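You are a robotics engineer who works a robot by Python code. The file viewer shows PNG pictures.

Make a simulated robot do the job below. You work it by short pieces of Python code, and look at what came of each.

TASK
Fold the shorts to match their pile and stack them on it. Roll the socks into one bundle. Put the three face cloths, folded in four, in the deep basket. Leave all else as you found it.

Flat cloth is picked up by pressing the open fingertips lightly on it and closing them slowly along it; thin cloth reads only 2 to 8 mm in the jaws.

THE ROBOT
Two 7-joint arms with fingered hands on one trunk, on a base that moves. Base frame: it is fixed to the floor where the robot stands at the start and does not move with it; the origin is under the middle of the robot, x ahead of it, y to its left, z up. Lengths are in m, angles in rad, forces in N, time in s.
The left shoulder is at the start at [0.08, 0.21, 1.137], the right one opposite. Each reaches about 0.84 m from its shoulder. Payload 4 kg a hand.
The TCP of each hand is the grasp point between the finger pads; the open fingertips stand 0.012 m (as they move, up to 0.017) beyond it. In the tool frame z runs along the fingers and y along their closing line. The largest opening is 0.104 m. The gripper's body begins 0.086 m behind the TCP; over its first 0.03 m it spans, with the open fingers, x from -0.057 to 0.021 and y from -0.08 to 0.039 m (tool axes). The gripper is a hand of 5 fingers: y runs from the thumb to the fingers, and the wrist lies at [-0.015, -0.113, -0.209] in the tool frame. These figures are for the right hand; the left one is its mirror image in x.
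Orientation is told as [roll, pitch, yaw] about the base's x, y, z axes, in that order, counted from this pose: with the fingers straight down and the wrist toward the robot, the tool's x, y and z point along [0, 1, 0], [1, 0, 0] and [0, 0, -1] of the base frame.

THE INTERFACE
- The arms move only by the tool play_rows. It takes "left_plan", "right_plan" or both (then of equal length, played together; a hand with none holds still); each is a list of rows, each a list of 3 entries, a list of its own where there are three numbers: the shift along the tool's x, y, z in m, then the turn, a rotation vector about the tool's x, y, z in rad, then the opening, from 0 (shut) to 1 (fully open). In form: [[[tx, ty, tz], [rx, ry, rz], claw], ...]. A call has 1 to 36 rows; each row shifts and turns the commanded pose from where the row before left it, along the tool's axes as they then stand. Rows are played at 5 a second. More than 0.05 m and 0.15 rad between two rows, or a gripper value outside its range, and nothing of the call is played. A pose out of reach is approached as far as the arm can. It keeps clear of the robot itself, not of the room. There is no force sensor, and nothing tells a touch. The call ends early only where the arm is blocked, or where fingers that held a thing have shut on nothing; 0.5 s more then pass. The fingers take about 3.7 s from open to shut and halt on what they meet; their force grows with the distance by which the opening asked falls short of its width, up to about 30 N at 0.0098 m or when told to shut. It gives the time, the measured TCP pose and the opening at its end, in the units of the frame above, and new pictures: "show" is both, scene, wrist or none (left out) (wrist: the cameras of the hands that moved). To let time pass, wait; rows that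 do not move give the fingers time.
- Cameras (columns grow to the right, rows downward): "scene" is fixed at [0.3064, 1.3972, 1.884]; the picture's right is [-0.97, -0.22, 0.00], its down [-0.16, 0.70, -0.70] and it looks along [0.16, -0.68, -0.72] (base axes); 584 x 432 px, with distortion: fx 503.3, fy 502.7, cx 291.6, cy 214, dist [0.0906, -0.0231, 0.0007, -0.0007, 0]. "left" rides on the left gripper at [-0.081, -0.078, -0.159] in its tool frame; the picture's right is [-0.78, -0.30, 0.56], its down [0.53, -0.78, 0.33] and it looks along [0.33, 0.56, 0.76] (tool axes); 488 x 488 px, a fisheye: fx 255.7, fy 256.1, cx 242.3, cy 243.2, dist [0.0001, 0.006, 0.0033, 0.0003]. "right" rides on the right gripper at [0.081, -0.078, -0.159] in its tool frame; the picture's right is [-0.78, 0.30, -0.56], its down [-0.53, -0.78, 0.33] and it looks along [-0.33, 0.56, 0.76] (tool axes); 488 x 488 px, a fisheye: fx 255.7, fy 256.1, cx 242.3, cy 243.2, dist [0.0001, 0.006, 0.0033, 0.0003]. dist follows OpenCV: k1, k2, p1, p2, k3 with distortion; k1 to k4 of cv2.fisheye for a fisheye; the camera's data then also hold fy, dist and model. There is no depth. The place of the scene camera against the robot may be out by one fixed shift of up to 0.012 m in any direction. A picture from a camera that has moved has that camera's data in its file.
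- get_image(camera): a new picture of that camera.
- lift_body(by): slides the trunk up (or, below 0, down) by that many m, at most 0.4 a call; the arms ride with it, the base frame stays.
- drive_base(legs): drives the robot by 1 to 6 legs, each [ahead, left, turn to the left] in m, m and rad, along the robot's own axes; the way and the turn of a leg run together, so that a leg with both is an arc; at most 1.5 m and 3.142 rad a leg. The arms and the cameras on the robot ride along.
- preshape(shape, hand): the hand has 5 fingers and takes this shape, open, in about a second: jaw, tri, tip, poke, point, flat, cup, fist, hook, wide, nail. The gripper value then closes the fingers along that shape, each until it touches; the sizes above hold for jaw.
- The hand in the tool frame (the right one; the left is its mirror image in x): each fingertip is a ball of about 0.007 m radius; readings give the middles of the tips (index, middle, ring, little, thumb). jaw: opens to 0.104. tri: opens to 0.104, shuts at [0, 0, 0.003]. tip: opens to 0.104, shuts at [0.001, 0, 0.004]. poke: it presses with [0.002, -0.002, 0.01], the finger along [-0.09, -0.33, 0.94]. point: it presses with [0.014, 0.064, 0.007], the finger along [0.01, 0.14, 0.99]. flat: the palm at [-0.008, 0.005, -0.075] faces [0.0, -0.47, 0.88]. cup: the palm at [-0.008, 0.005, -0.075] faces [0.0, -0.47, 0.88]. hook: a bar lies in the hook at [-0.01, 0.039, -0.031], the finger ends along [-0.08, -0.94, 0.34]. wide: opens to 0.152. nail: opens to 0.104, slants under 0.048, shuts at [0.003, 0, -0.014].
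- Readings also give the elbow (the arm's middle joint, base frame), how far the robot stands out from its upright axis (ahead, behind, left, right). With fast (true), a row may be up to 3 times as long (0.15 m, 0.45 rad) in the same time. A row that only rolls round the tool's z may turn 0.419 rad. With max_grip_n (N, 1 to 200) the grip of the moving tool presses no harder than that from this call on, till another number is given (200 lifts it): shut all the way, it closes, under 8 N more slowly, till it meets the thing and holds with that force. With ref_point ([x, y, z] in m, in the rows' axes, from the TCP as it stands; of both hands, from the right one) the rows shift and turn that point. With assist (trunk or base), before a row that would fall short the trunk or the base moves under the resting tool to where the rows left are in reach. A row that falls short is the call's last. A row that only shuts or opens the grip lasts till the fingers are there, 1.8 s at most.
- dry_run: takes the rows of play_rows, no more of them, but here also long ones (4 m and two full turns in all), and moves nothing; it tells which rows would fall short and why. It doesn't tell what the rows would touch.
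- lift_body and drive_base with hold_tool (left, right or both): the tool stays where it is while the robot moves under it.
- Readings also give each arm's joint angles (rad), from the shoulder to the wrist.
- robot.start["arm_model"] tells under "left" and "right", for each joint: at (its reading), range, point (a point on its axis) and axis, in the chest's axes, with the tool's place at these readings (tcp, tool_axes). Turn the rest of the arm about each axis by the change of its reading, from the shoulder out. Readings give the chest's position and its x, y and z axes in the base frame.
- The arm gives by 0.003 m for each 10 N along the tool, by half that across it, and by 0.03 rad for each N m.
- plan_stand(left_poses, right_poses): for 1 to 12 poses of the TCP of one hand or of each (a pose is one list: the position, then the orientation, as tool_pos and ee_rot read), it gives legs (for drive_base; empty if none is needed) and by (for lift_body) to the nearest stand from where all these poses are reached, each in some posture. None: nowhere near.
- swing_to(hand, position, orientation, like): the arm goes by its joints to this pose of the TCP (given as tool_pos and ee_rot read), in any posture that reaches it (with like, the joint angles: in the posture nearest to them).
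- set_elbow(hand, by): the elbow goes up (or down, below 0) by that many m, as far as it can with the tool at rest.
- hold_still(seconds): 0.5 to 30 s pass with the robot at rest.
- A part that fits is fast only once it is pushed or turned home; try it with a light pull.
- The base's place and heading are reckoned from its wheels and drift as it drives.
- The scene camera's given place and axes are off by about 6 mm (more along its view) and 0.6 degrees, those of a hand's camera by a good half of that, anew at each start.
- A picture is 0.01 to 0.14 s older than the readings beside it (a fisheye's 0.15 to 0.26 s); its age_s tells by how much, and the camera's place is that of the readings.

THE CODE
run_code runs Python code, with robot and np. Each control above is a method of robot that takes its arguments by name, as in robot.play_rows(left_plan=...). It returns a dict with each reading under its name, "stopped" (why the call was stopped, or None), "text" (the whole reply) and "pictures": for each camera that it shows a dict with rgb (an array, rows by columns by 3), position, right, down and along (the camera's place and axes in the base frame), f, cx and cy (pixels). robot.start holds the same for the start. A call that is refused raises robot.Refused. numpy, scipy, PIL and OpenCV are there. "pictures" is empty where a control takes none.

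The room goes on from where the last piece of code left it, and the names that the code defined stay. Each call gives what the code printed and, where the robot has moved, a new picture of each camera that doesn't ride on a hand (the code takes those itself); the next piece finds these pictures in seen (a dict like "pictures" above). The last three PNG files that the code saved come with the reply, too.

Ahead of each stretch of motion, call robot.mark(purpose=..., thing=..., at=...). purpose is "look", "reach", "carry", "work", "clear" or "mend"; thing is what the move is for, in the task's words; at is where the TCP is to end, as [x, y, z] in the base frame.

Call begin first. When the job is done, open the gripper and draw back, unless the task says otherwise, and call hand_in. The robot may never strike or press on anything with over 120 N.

Request:
begin()

```text
The code runs in /workdir/runs/start0.
time_s: 0.0
left_tool_pos: [0.3631, 0.4817, 0.9712]
left_ee_rot: [0.0, 0.002, 0.0]
left_finger_gap: 0.1036
left_shape: jaw
left_fingertips: [[-0.0052, 0.0581, 0.0037], [0.0111, 0.0594, 0.0036], [0.027, 0.0602, -0.0005], [0.0431, 0.057, -0.0187], [0.0002, -0.0583, 0.0017]]
left_joint angles: [1.627, 0.981, -0.77, 1.833, 1.169, -1.749, -0.215]
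left_elbow: [0.052, 0.45, 0.958]
right_tool_pos: [0.4256, 0.0505, 0.9732]
right_ee_rot: [-0.002, 0.0, 0.0]
right_finger_gap: 0.1036
right_shape: jaw
right_fingertips: [[0.0061, 0.058, 0.0029], [-0.0113, 0.0593, 0.0041], [-0.0279, 0.0589, 0.0002], [-0.0425, 0.0568, -0.0188], [0.0002, -0.0596, 0.0024]]
right_joint angles: [-1.428, 1.016, 0.812, 1.813, -1.068, -1.693, 0.047]
right_elbow: [0.101, 0.037, 0.967]
trunk travel left (down, up): [-0.512, 0.328]
robot x, y, heading: [-0.0005, -0.0004, -0.004]
stands out: [0.5, 0.27, 0.54, 0.29]
chest position: [0.0017, 0.0023, 1.1367]
chest axes: [[1.0, 0.0, -0.0015], [0.0, 1.0, -0.0021], [0.0015, 0.0021, 1.0]]
at 0 s; pictures: scene
```

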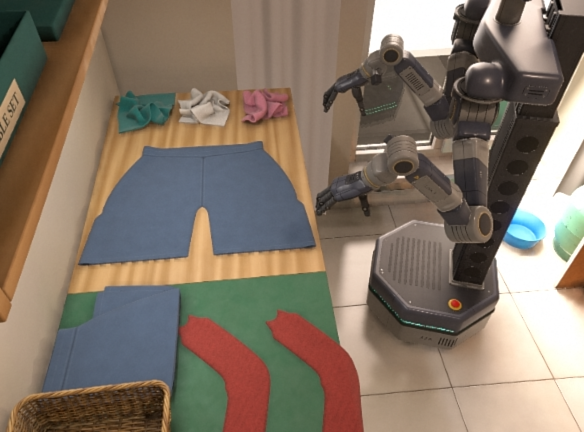

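```python
import numpy as np, cv2, json
from PIL import Image
print(robot.start.keys())
for k,v in robot.start.items():
    if k not in('pictures','text'): print(k, v)
P={}
for c in ['scene','left','right']:
    r=robot.get_image(c)
    p=r['pictures'][c]; P[c]=p
    print({k:v for k,v in p.items() if k!='rgb'})
    Image.fromarray(p['rgb']).resize((p['rgb'].shape[1]*2,p['rgb'].shape[0]*2),Image.LANCZOS).save(f'{c}.png')
```

```text
dict_keys(['stopped', 'text', 'time_s', 'left_tool_pos', 'left_ee_rot', 'left_finger_gap', 'left_shape', 'left_fingertips', 'left_joint angles', 'left_elbow', 'right_tool_pos', 'right_ee_rot', 'right_finger_gap', 'right_shape', 'right_fingertips', 'right_joint angles', 'right_elbow', 'trunk travel left (down, up)', 'robot x, y, heading', 'stands out', 'chest position', 'chest axes', 'pictures', 'arm_model'])
stopped None
time_s 0.0
left_tool_pos [0.3631, 0.4817, 0.9712]
left_ee_rot [0.0, 0.002, 0.0]
left_finger_gap 0.1036
left_shape jaw
left_fingertips [[-0.0052, 0.0581, 0.0037], [0.0111, 0.0594, 0.0036], [0.027, 0.0602, -0.0005], [0.0431, 0.057, -0.0187], [0.0002, -0.0583, 0.0017]]
left_joint angles [1.627, 0.981, -0.77, 1.833, 1.169, -1.749, -0.215]
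left_elbow [0.052, 0.45, 0.958]
right_tool_pos [0.4256, 0.0505, 0.9732]
right_ee_rot [-0.002, 0.0, 0.0]
right_finger_gap 0.1036
right_shape jaw
right_fingertips [[0.0061, 0.058, 0.0029], [-0.0113, 0.0593, 0.0041], [-0.0279, 0.0589, 0.0002], [-0.0425, 0.0568, -0.0188], [0.0002, -0.0596, 0.0024]]
right_joint angles [-1.428, 1.016, 0.812, 1.813, -1.068, -1.693, 0.047]
right_elbow [0.101, 0.037, 0.967]
trunk travel left (down, up) [-0.512, 0.328]
robot x, y, heading [-0.0005, -0.0004, -0.004]
stands out [0.5, 0.27, 0.54, 0.29]
chest position [0.0017, 0.0023, 1.1367]
chest axes [[1.0, 0.0, -0.0015], [0.0, 1.0, -0.0021], [0.0015, 0.0021, 1.0]]
arm_model {'left': {'at': [1.62734, 0.9814, -0.76882, 1.83312, 1.16989, -1.74952, -0.2138], 'range': [[-1.8675, 1.8675], [-1.15192, 2.16421], [-2.56563, 2.56563], [0.03491, 2.56563], [-2.86234, 2.86234], [-2.00713, 2.00713], [-3.00197, 3.00197]], 'point': [[0.0782, 0.2075, 0.0706], [0.0783, 0.2077, 0.0006], [0.0742, 0.2825, -0.0492], [0.051, 0.4482, -0.1776], [0.1118, 0.4497, -0.1007], [0.2464, 0.4919, 0.0467], [0.2886, 0.4921, -0.0091]], 'axis': [[-0.0015, -0.0021, 1.0], [0.9984, 0.0566, 0.0016], [0.0462, -0.831, 0.5543], [0.7403, -0.3441, -0.5776], [-0.6597, -0.2065, -0.7226], [0.1698, -0.9776, 0.1243], [-0.6032, -0.0033, 0.7976]], 'slides': [False, False, False, False, False, False, False], 'tcp': [0.3602, 0.4777, -0.1623], 'tool_axes': [[-0.0006, 1.0, 0.0037], [1.0, 0.0006, 0.0017], [0.0017, 0.0037, -1.0]]}, 'right': {'at': [-1.42733, 1.01613, 0.81105, 1.81375, -1.06762, -1.69279, 0.04643], 'range': [[-1.8675, 1.8675], [-1.15192, 2.16421], [-2.56563, 2.56563], [0.03491, 2.56563], [-2.86234, 2.86234], [-2.00713, 2.00713], [-3.00197, 3.00197]], 'point': [[0.0782, -0.2125, 0.0698], [0.0783, -0.2123, -0.0002], [0.0893, -0.1365, -0.0474],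 [0.0997, 0.0353, -0.1694], [0.1624, 0.0219, -0.0952], [0.3085, 0.0309, 0.0468], [0.3508, 0.0311, -0.0089]], 'axis': [[0.0015, 0.0021, -1.0], [0.9897, -0.1431, 0.0012], [0.1224, 0.8424, -0.5247], [0.628, -0.4751, -0.6163], [0.7165, 0.044, 0.6962], [0.0368, -0.999, 0.0252], [0.6043, 0.0022, -0.7968]], 'slides': [False, False, False, False, False, False, False], 'tcp': [0.4227, 0.0465, -0.162], 'tool_axes': [[0.0001, 1.0, 0.0028], [1.0, -0.0001, 0.0031], [0.0031, 0.0028, -1.0]]}}
Traceback (most recent call last):
  File "code1", line 9, in <module>
    r=robot.get_image(c)
TypeError: Robot.__getattr__.<locals>.call() takes 0 positional arguments but 1 was given
at 0 s; pictures: none, as the robot has not moved
```

```python
P={}
for c in ['scene','left','right']:
    r=robot.get_image(camera=c)
    p=r['pictures'][c]; P[c]=p
    print({k:v for k,v in p.items() if k!='rgb'})
    Image.fromarray(p['rgb']).resize((p['rgb'].shape[1]*2,p['rgb'].shape[0]*2),Image.LANCZOS).save(f'{c}.png')
```

```text
{'position': array([0.3064, 1.3972, 1.884 ]), 'right': array([-0.9749, -0.2225,  0.    ]), 'down': array([-0.1593,  0.6981, -0.698 ]), 'along': array([ 0.1553, -0.6805, -0.7161]), 'f': 503.3, 'cx': 291.6, 'cy': 214.0, 'fy': 502.7, 'dist': array([ 0.0906, -0.0231,  0.0007, -0.0007,  0.    ]), 'model': 'radial', 'age_s': 0.067}
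{'position': array([0.2854, 0.4003, 1.1297]), 'right': array([-0.2966, -0.7766, -0.5558]), 'down': array([-0.7768,  0.5348, -0.3326]), 'along': array([ 0.5555,  0.333 , -0.7619]), 'f': 255.7, 'cx': 242.3, 'cy': 243.2, 'fy': 256.1, 'dist': array([0.0001, 0.006 , 0.0033, 0.0003]), 'model': 'fisheye', 'age_s': 0.228}
{'position': array([0.3464, 0.132 , 1.1318]), 'right': array([ 0.295 , -0.7752,  0.5586]), 'down': array([-0.7769, -0.5349, -0.3322]), 'along': array([ 0.5563, -0.3359, -0.76  ]), 'f': 255.7, 'cx': 242.3, 'cy': 243.2, 'fy': 256.1, 'dist': array([0.0001, 0.006 , 0.0033, 0.0003]), 'model': 'fisheye', 'age_s': 0.219}
at 0 s; pictures: scene.png, left.png, right.png
```

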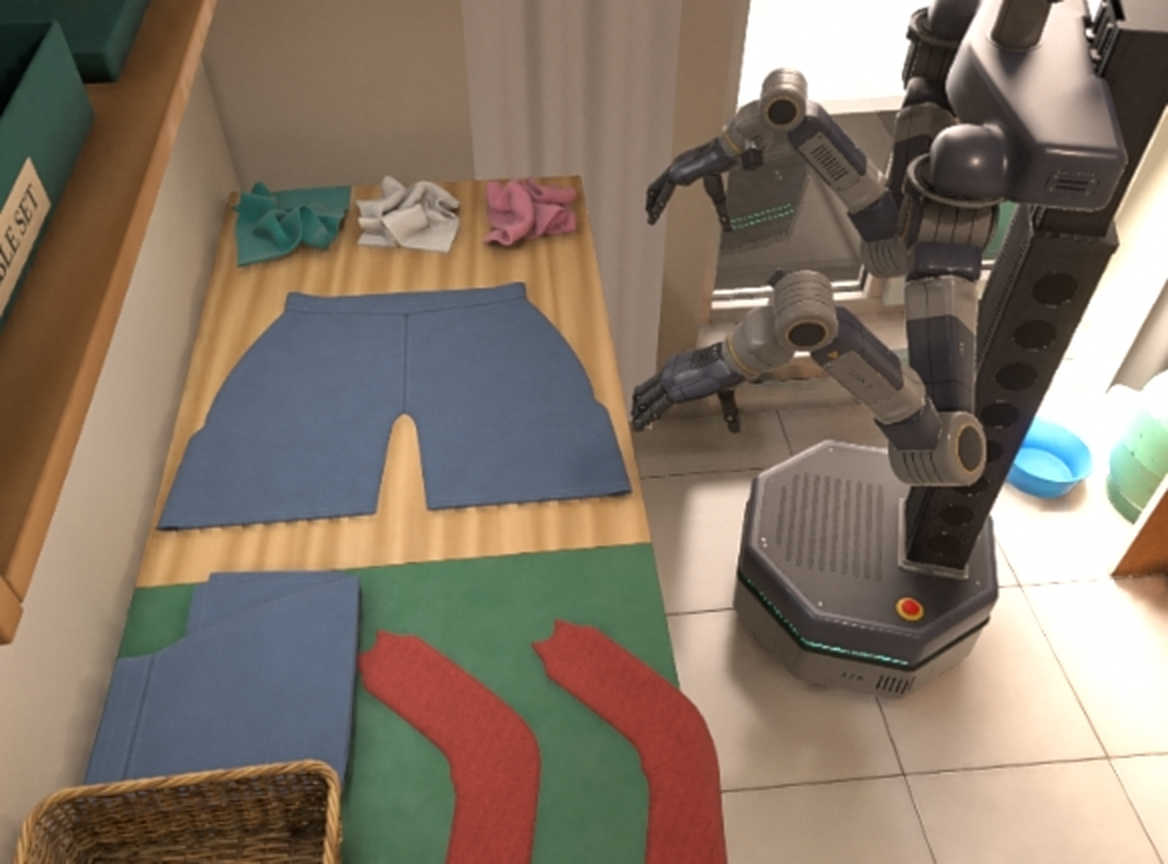

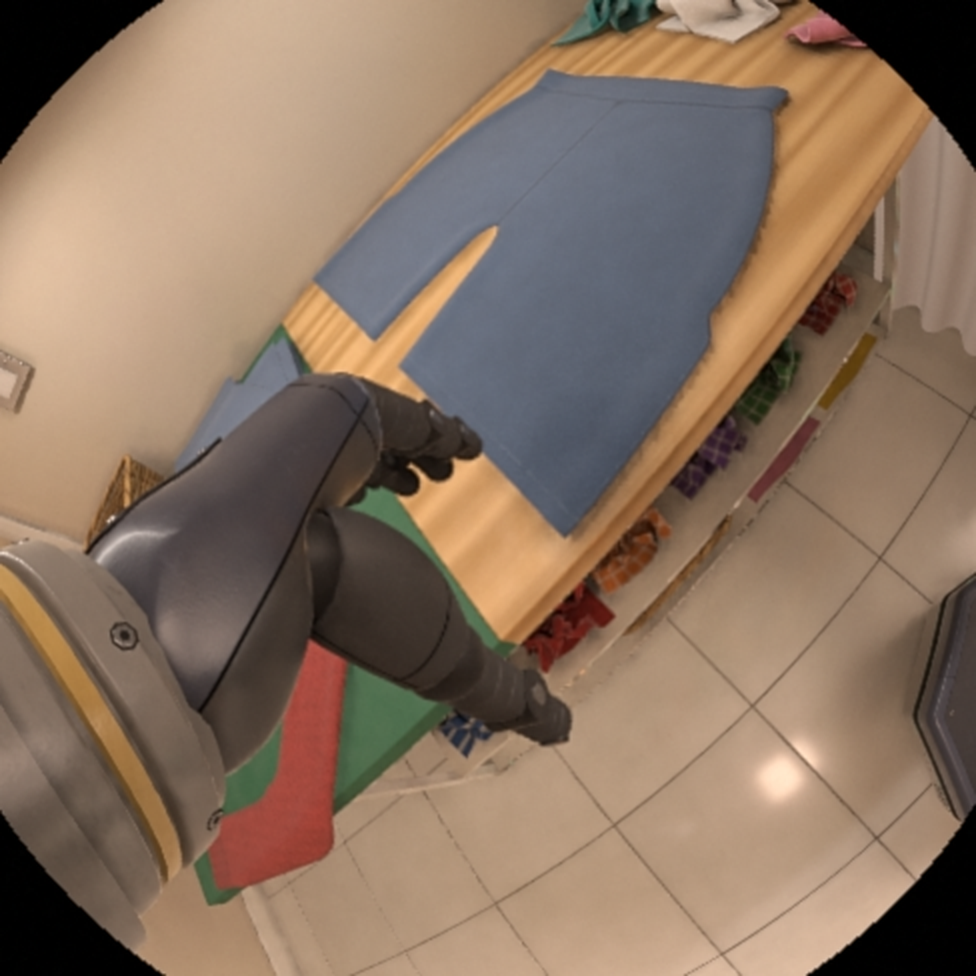

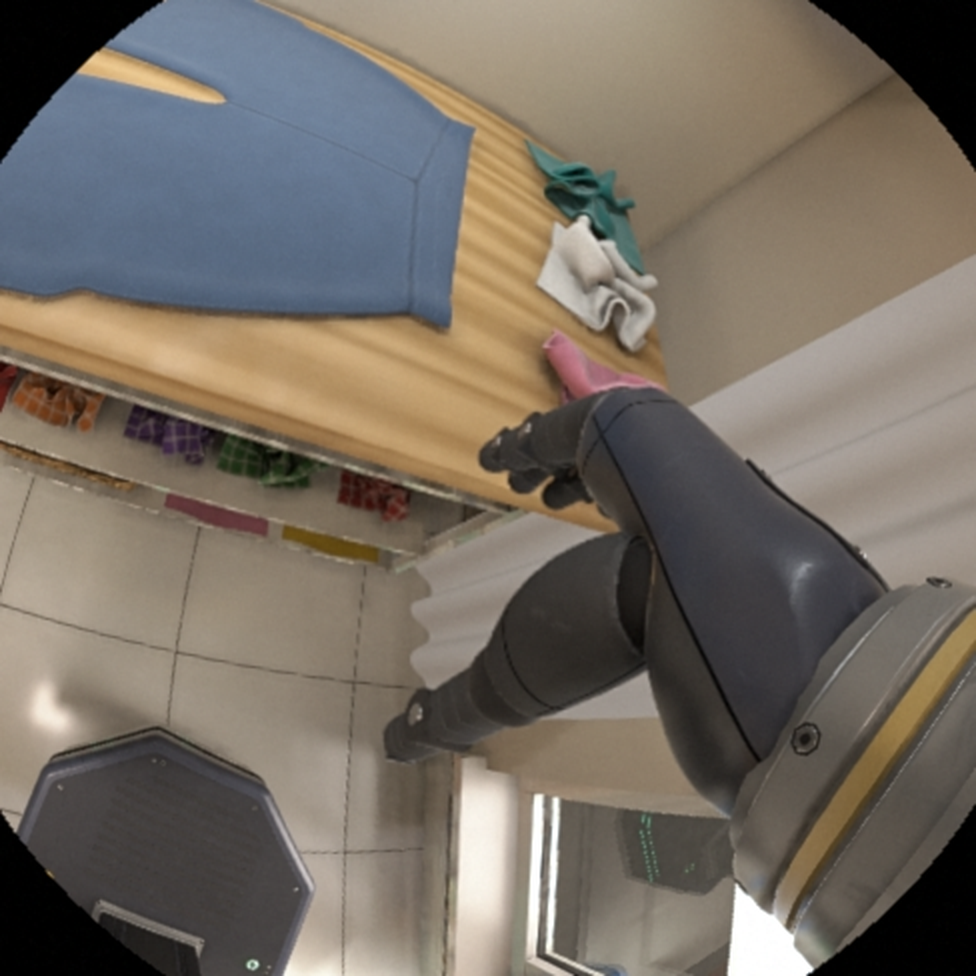

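```python
def KD(p):
    K=np.array([[p['f'],0,p['cx']],[0,p.get('fy',p['f']),p['cy']],[0,0,1.]]); return K,np.array(p['dist'],float)
def Rc(p): return np.array([p['right'],p['down'],p['along']],float)
def rays(p,uv):
    uv=np.array(uv,float).reshape(-1,1,2); K,D=KD(p)
    if p['model']=='fisheye':
        x=(uv[:,0,0]-K[0,2])/K[0,0]; y=(uv[:,0,1]-K[1,2])/K[1,1]
        td=np.hypot(x,y); t=td.copy()
        for _ in range(20):
            t=td/(1+D[0]*t**2+D[1]*t**4+D[2]*t**6+D[3]*t**8)
        s=np.sin(t)/np.maximum(td,1e-9)
        d=np.c_[x*s,y*s,np.cos(t)]
    else:
        n=cv2.undistortPoints(uv,K,D).reshape(-1,2); d=np.c_[n,np.ones(len(n))]
    d=d@Rc(p); return d/np.linalg.norm(d,axis=1,keepdims=True)
def proj(p,X):
    X=np.array(X,float).reshape(-1,3); c=(X-p['position'])@Rc(p).T; K,D=KD(p)
    if p['model']=='fisheye':
        r=np.hypot(c[:,0],c[:,1]); t=np.arctan2(r,c[:,2]); td=t*(1+D[0]*t**2+D[1]*t**4+D[2]*t**6+D[3]*t**8)
        s=td/np.maximum(r,1e-9); return np.c_[K[0,0]*c[:,0]*s+K[0,2],K[1,1]*c[:,1]*s+K[1,2]]
    x=c[:,0]/c[:,2]; y=c[:,1]/c[:,2]; r2=x*x+y*y; k=1+D[0]*r2+D[1]*r2**2+D[4]*r2**3
    xd=x*k+2*D[2]*x*y+D[3]*(r2+2*x*x); yd=y*k+D[2]*(r2+2*y*y)+2*D[3]*x*y
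    return np.c_[K[0,0]*xd+K[0,2],K[1,1]*yd+K[1,2]]
def onz(p,uv,z):
    d=rays(p,uv); t=(z-p['position'][2])/d[:,2]; return p['position']+d*t[:,None]
def tri(obs):
    A=np.zeros((3,3));b=np.zeros(3);L=[]
    for p,uv in obs:
        d=rays(p,uv)[0]; M=np.eye(3)-np.outer(d,d); A+=M; b+=M@p['position']; L.append((M,p['position']))
    X=np.linalg.solve(A,b); return X,[round(float(np.linalg.norm(M@(X-o))),4) for M,o in L]
h=lambda U,V,s=2:((U+.5)/s-.5,(V+.5)/s-.5)
np.set_printoptions(precision=4,suppress=True,linewidth=160)
S,L,R=P['scene'],P['left'],P['right']
print('crotch',tri([(S,h(404,414)),(L,h(496,226)),(R,h(226,100))]))
print('crotch LR',tri([(L,h(496,226)),(R,h(226,100))]))
print('waist near',tri([(S,h(524,283)),(L,h(788,91)),(R,h(449,328))]))
print('waist far',tri([(S,h(288,293)),(L,h(549,70)),(R,h(474,128))]))
print('hem near out',tri([(S,h(631,492)),(L,h(567,536))]))
print('hem near in',tri([(S,h(428,509)),(L,h(401,367))]))
print('hem far in',tri([(S,h(376,513)),(L,h(376,340))]))
print('hem far out',tri([(S,h(158,529)),(L,h(315,281))]))
print('mat corner',tri([(S,h(651,542)),(L,h(503,643))]))
print('waist seam',tri([(S,h(407,314)),(L,h(619,102)),(R,h(417,180))]))
```

```text
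crotch (array([0.7965, 0.4195, 0.8248]), [0.0065, 0.0108, 0.0102])
crotch LR (array([0.761 , 0.4083, 0.8452]), [0.0007, 0.0007])
waist near (array([0.7033, 0.075 , 0.8242]), [0.0092, 0.0118, 0.0106])
waist far (array([1.0753, 0.2015, 0.8342]), [0.0064, 0.0146, 0.012])
hem near out (array([0.4424, 0.4913, 0.8168]), [0.0039, 0.0039])
hem near in (array([0.7114, 0.58  , 0.8147]), [0.0009, 0.0009])
hem far in (array([0.7792, 0.6014, 0.8169]), [0.0016, 0.0016])
hem far out (array([1.0489, 0.6896, 0.8171]), [0.0013, 0.0013])
mat corner (array([0.3983, 0.5687, 0.8136]), [0.0056, 0.0056])
waist seam (array([0.8716, 0.198 , 0.8246]), [0.0064, 0.0114, 0.0094])
at 0 s; pictures: none, as the robot has not moved
```

```python
def topdown(p,z,x0,x1,y0,y1,res=0.0015,grid=0.1,T=None,label=True):
    # image: up=+x, left=+y ; T: (origin xy, angle) frame
    xs=np.arange(x1,x0,-res); ys=np.arange(y1,y0,-res)
    X,Y=np.meshgrid(xs,ys,indexing='ij')
    if T is not None:
        o,a=T; Xb=o[0]+np.cos(a)*X-np.sin(a)*Y; Yb=o[1]+np.sin(a)*X+np.cos(a)*Y
    else: Xb,Yb=X,Y
    W=np.c_[Xb.ravel(),Yb.ravel(),np.full(X.size,z)]
    uv=proj(p,W); c=(W-p['position'])@Rc(p).T
    if p['model']!='fisheye':
        bad=(c[:,2]<=0.01)|(np.hypot(c[:,0],c[:,1])/np.maximum(c[:,2],1e-6)>0.9); uv[bad]=-10
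    uv=uv.astype(np.float32).reshape(X.shape+(2,))
    im=cv2.remap(np.ascontiguousarray(p['rgb']),uv[...,0],uv[...,1],cv2.INTER_CUBIC)
    if grid:
        ov=im.copy()
        for gx in np.arange(np.ceil(x0/grid)*grid,x1,grid):
            r=int(round((x1-gx)/res)); cv2.line(ov,(0,r),(im.shape[1],r),(255,255,255),1)
        for gy in np.arange(np.ceil(y0/grid)*grid,y1,grid):
            c=int(round((y1-gy)/res)); cv2.line(ov,(c,0),(c,im.shape[0]),(255,255,255),1)
        im=cv2.addWeighted(ov,0.3,im,0.7,0)
        for gx in np.arange(np.ceil(x0/grid)*grid,x1,grid):
            r=int(round((x1-gx)/res)); cv2.putText(im,f'{gx:.2f}',(2,r-2),cv2.FONT_HERSHEY_SIMPLEX,0.4,(255,255,0),1)
        for gy in np.arange(np.ceil(y0/grid)*grid,y1,grid):
            c=int(round((y1-gy)/res)); cv2.putText(im,f'{gy:.2f}',(c+2,12),cv2.FONT_HERSHEY_SIMPLEX,0.4,(255,255,0),1)
    return im
def save(im,n): Image.fromarray(im).save(n)
save(topdown(S,0.82,0.1,1.35,-0.4,1.4),'a.png')
save(topdown(L,0.82,0.1,1.35,-0.4,1.4),'b.png')
save(topdown(R,0.82,0.1,1.35,-0.4,1.4),'c.png')
```

```text
at 0 s; pictures: a.png, b.png, c.png
```

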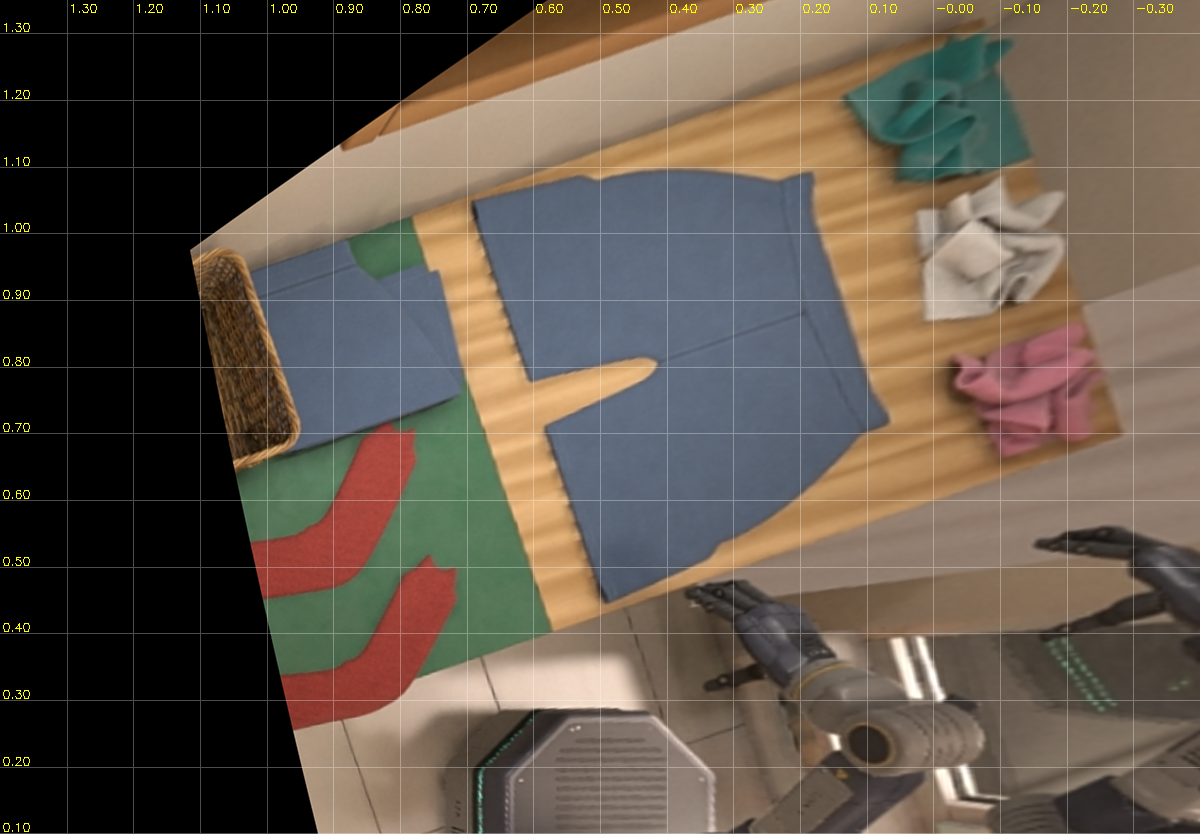

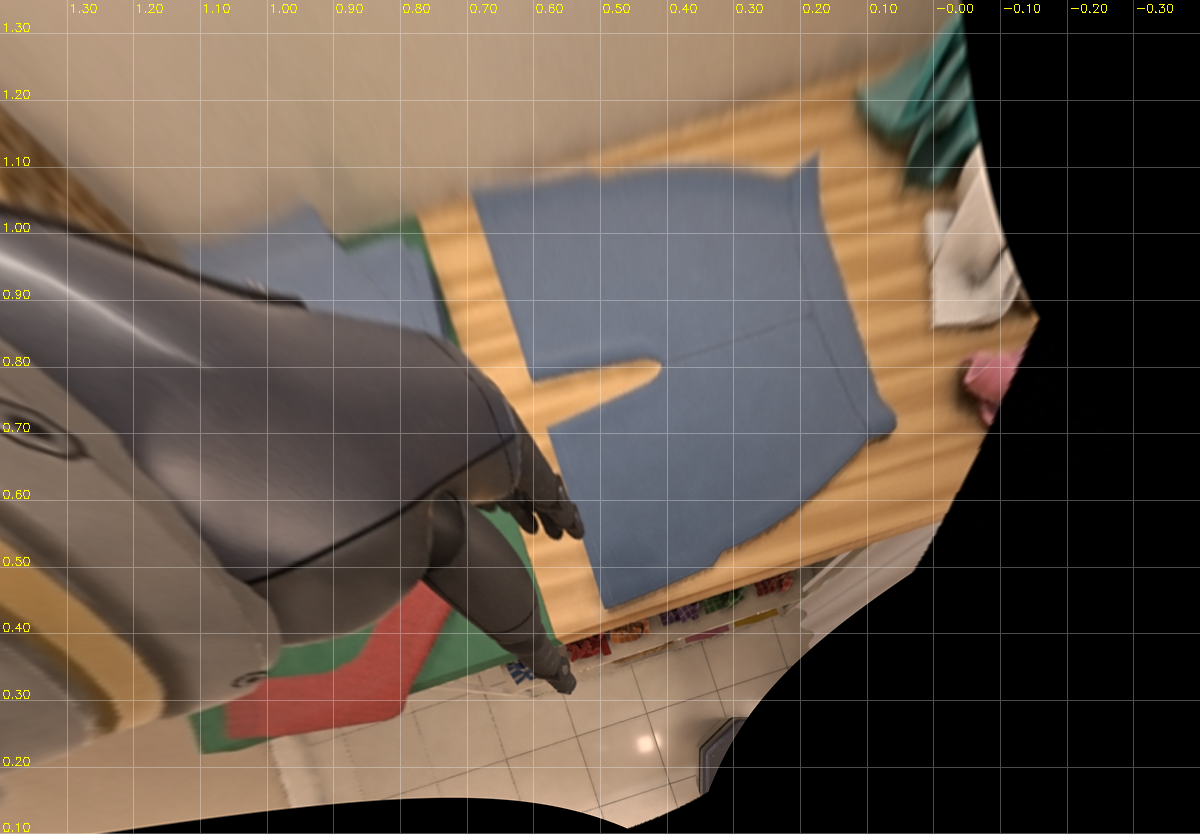

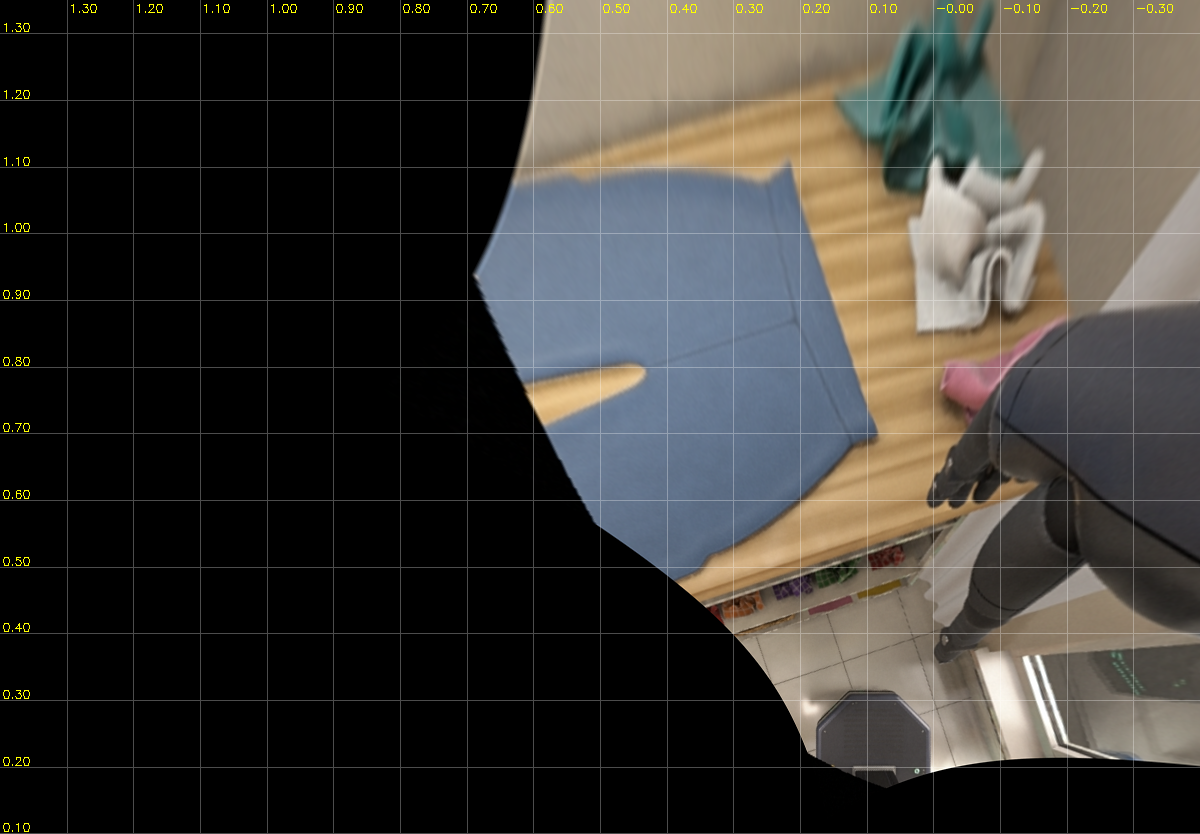

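```python
A0=np.arctan2(0.30,0.85); T=((0,0),A0)
save(topdown(S,0.82,0.4,1.35,-0.6,1.0,res=0.0012,T=T),'a.png')
def crop(p,x0,y0,x1,y1,s):
    return cv2.resize(np.ascontiguousarray(p['rgb'][y0:y1,x0:x1]),None,fx=s,fy=s,interpolation=cv2.INTER_CUBIC)
save(crop(S,0,260,260,432,5),'b.png')
save(crop(S,100,70,320,150,6),'c.png')
```

```text
at 0 s; pictures: a.png, b.png, c.png
```

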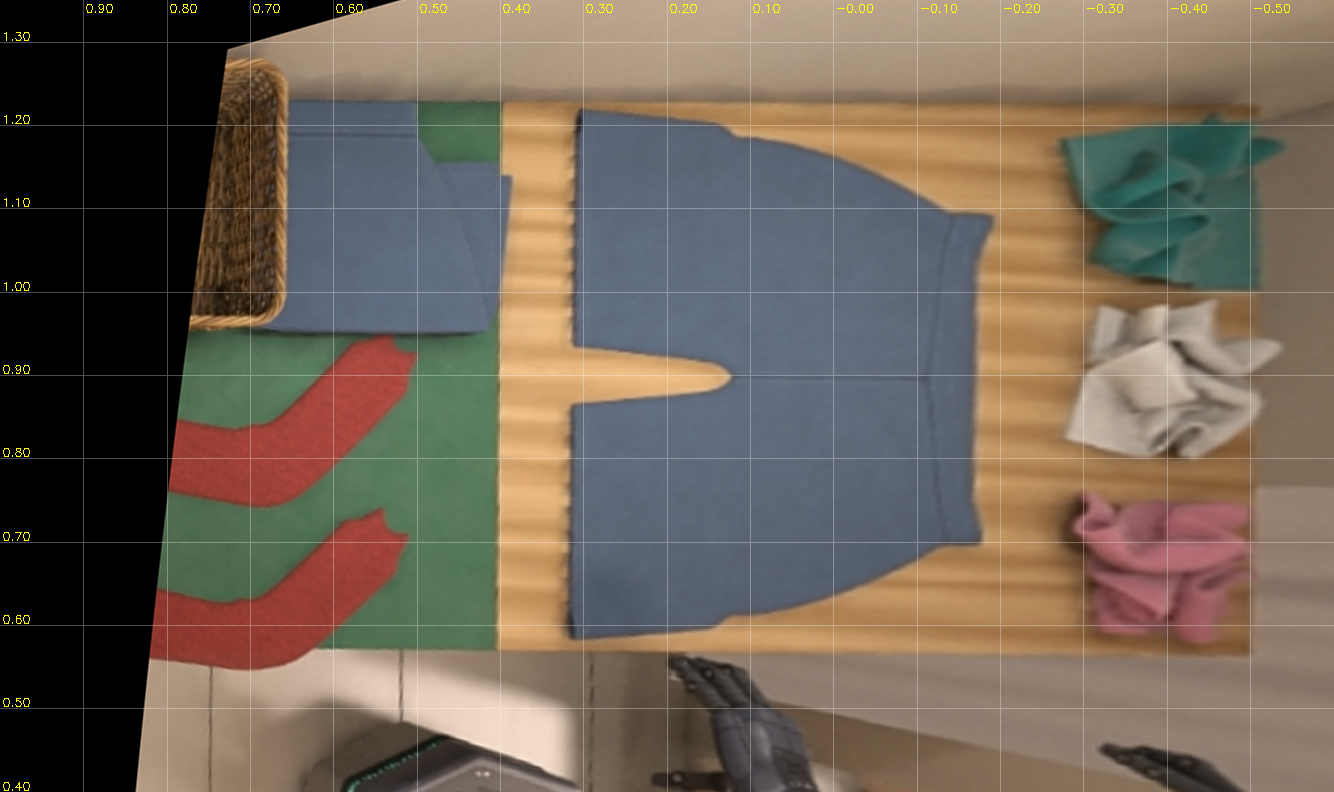

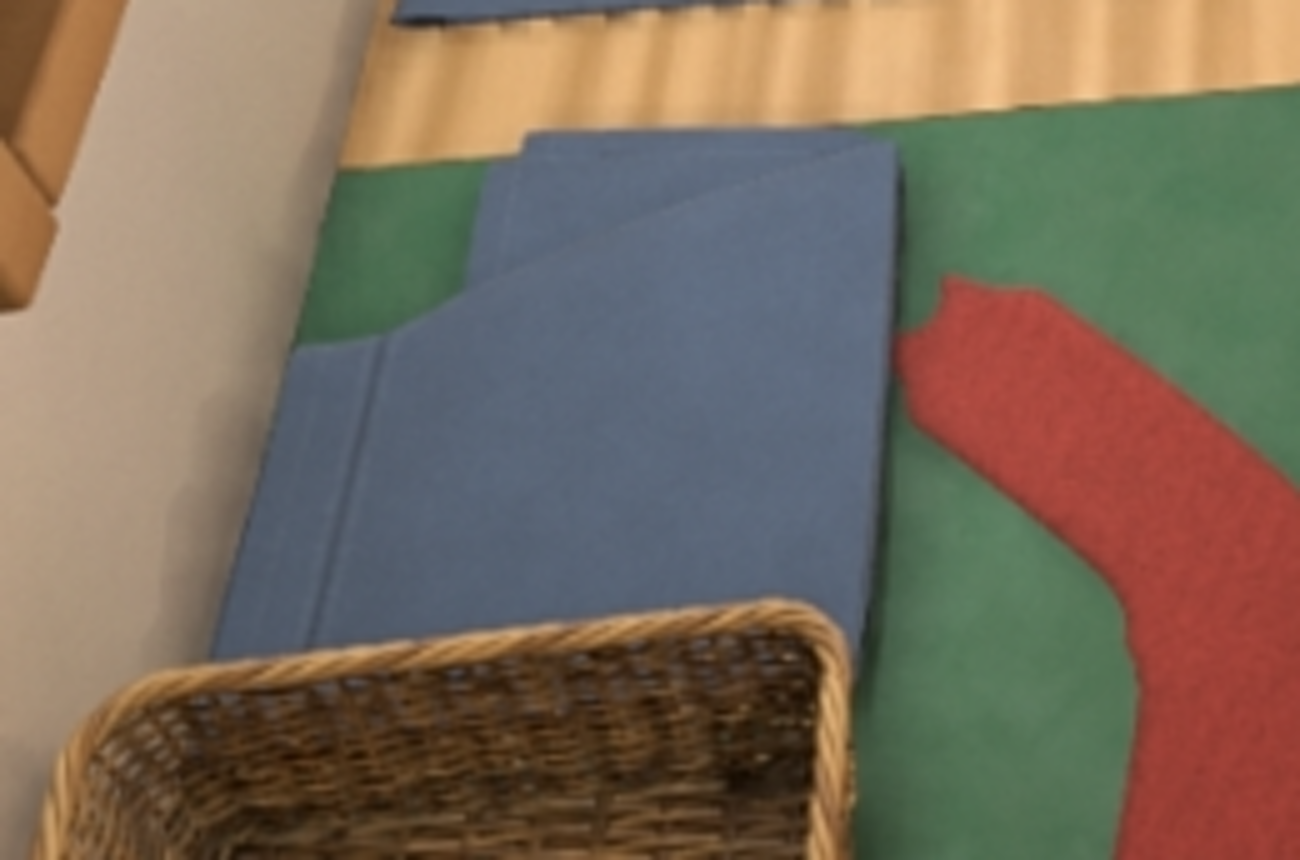

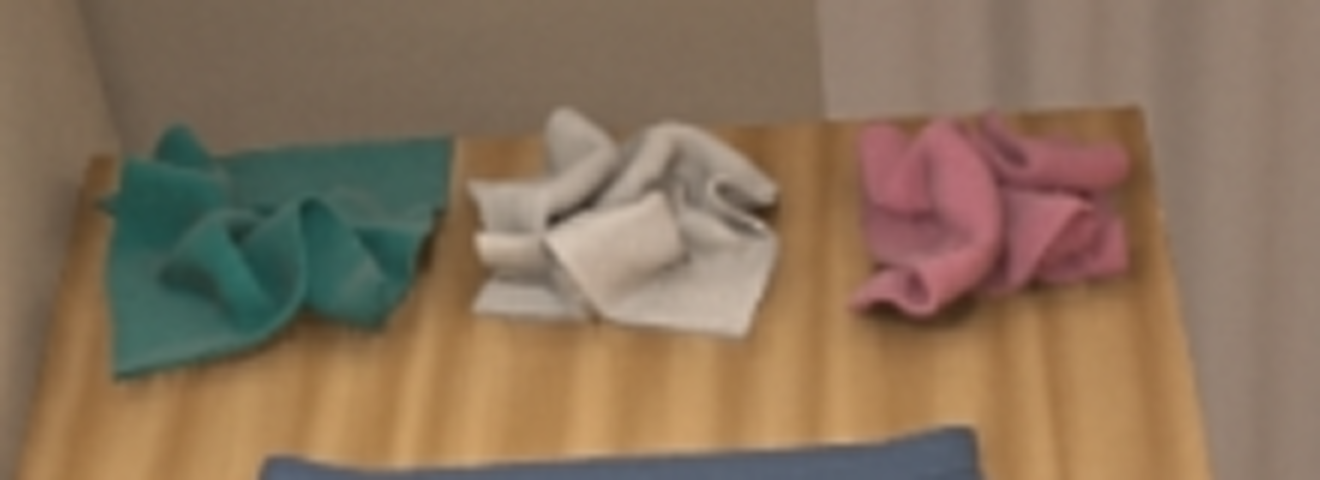

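```python
save(crop(L,170,80,470,440,3.2),'a.png')
save(crop(R,0,150,300,488,3.2),'b.png')
save(crop(S,330,150,584,400,4),'c.png')
```

```text
at 0 s; pictures: a.png, b.png, c.png
```

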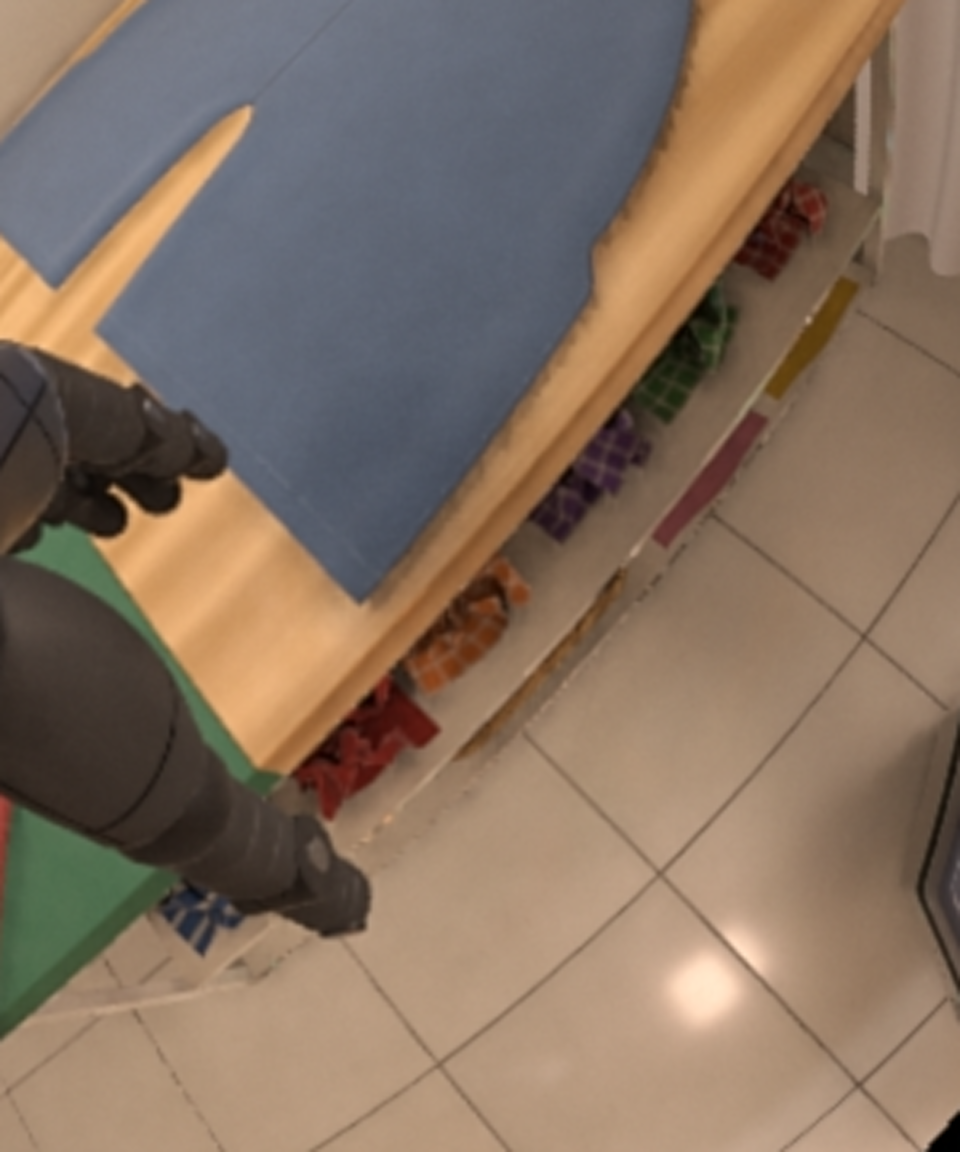

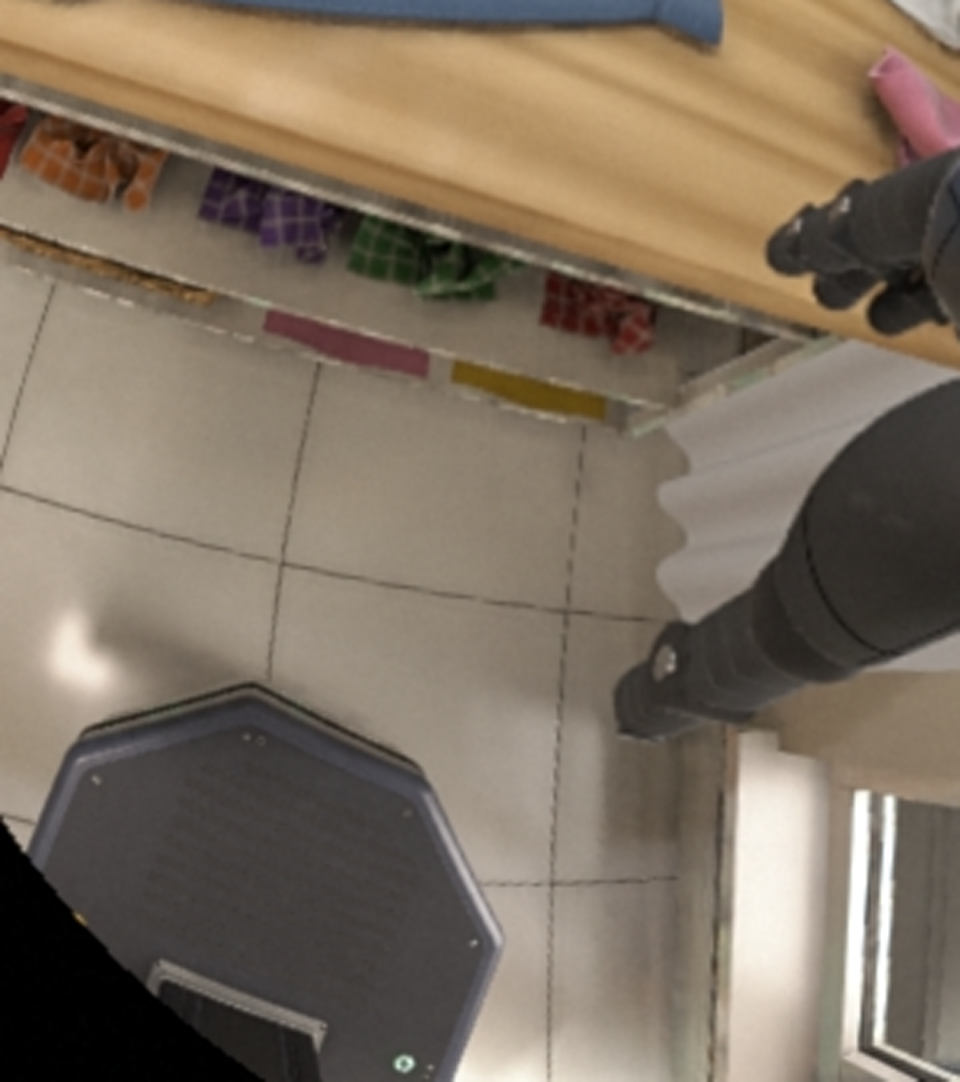

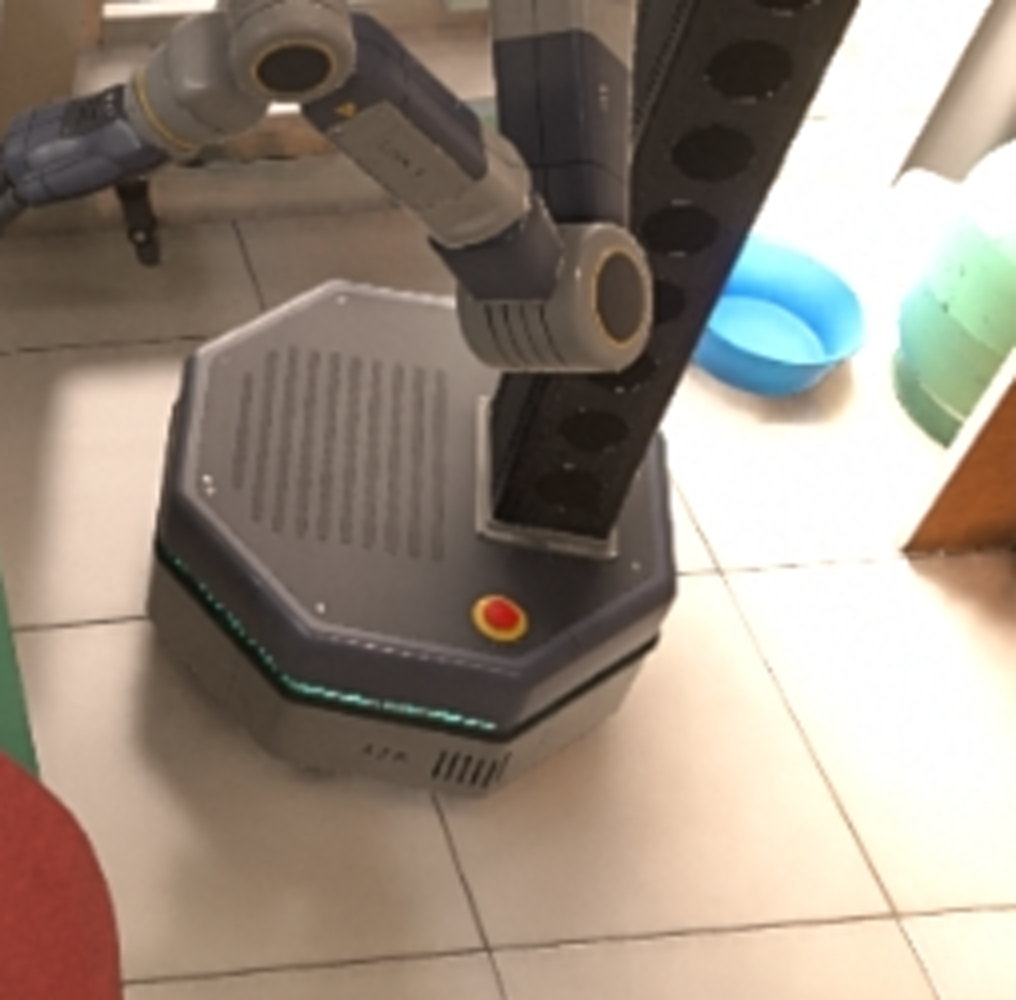

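```python
def tb(p):  # base->table
    p=np.array(p,float); c,s=np.cos(A0),np.sin(A0); q=p.copy(); q[...,0]=c*p[...,0]+s*p[...,1]; q[...,1]=-s*p[...,0]+c*p[...,1]; return q
def bt(p):
    p=np.array(p,float); c,s=np.cos(A0),np.sin(A0); q=p.copy(); q[...,0]=c*p[...,0]-s*p[...,1]; q[...,1]=s*p[...,0]+c*p[...,1]; return q
save(topdown(L,0.0,-0.6,1.0,-0.9,1.4,res=0.002,T=T),'a.png')
save(topdown(R,0.0,-0.6,1.0,-0.9,1.4,res=0.002,T=T),'b.png')
save(topdown(S,0.0,-0.9,0.7,-0.9,1.4,res=0.002,T=T),'c.png')
cl=lambda U,V:(170+(U+.5)/3.2-.5,80+(V+.5)/3.2-.5); cr=lambda U,V:((U+.5)/3.2-.5,150+(V+.5)/3.2-.5)
for n,a,b in [('yellow R',(858,284),(603,419)),('yellow L',(778,399),(452,381)),('pink R',(767,418),(427,377)),('pink L',(667,549),(264,333)),('orange',(430,692),(22,160)),('tile',(864,636),(283,564)),('leg',(868,285),(632,437))]:
    X,e=tri([(L,cl(*a)),(R,cr(*b))]); print(n,tb(X),e)
print(tb(S['position']))
for uv in [h(216,0),h(20,605),h(10,640)]:
    for z in (1.3,1.4,1.5): print(uv,z,tb(onz(S,uv,z)))
```

```text
yellow R [ 0.66   -0.3715  0.1446] [0.0004, 0.0004]
yellow L [ 0.6725 -0.1664  0.1253] [0.0007, 0.0007]
pink R [ 0.6685 -0.1324  0.1313] [0.0009, 0.0009]
pink L [0.6775 0.083  0.1156] [0.001, 0.001]
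orange [0.7322 0.3977 0.2898] [0.0004, 0.0004]
tile [0.4111 0.0078 0.081 ] [0.0008, 0.0008]
leg [ 0.6861 -0.4825 -0.0111] [0.0003, 0.0003]
[0.7539 1.2156 1.884 ]
(107.75, -0.25) 1.3 [[ 1.0826 -0.1975  1.3   ]]
(107.75, -0.25) 1.4 [[1.0264 0.0444 1.4   ]]
(107.75, -0.25) 1.5 [[0.9701 0.2864 1.5   ]]
(9.75, 302.25) 1.3 [[1.086  0.7719 1.3   ]]
(9.75, 302.25) 1.4 [[1.0292 0.8478 1.4   ]]
(9.75, 302.25) 1.5 [[0.9723 0.9238 1.5   ]]
(4.75, 319.75) 1.3 [[1.0847 0.7995 1.3   ]]
(4.75, 319.75) 1.4 [[1.0281 0.8707 1.4   ]]
(4.75, 319.75) 1.5 [[0.9715 0.942  1.5   ]]
at 0 s; pictures: a.png, b.png, c.png
```

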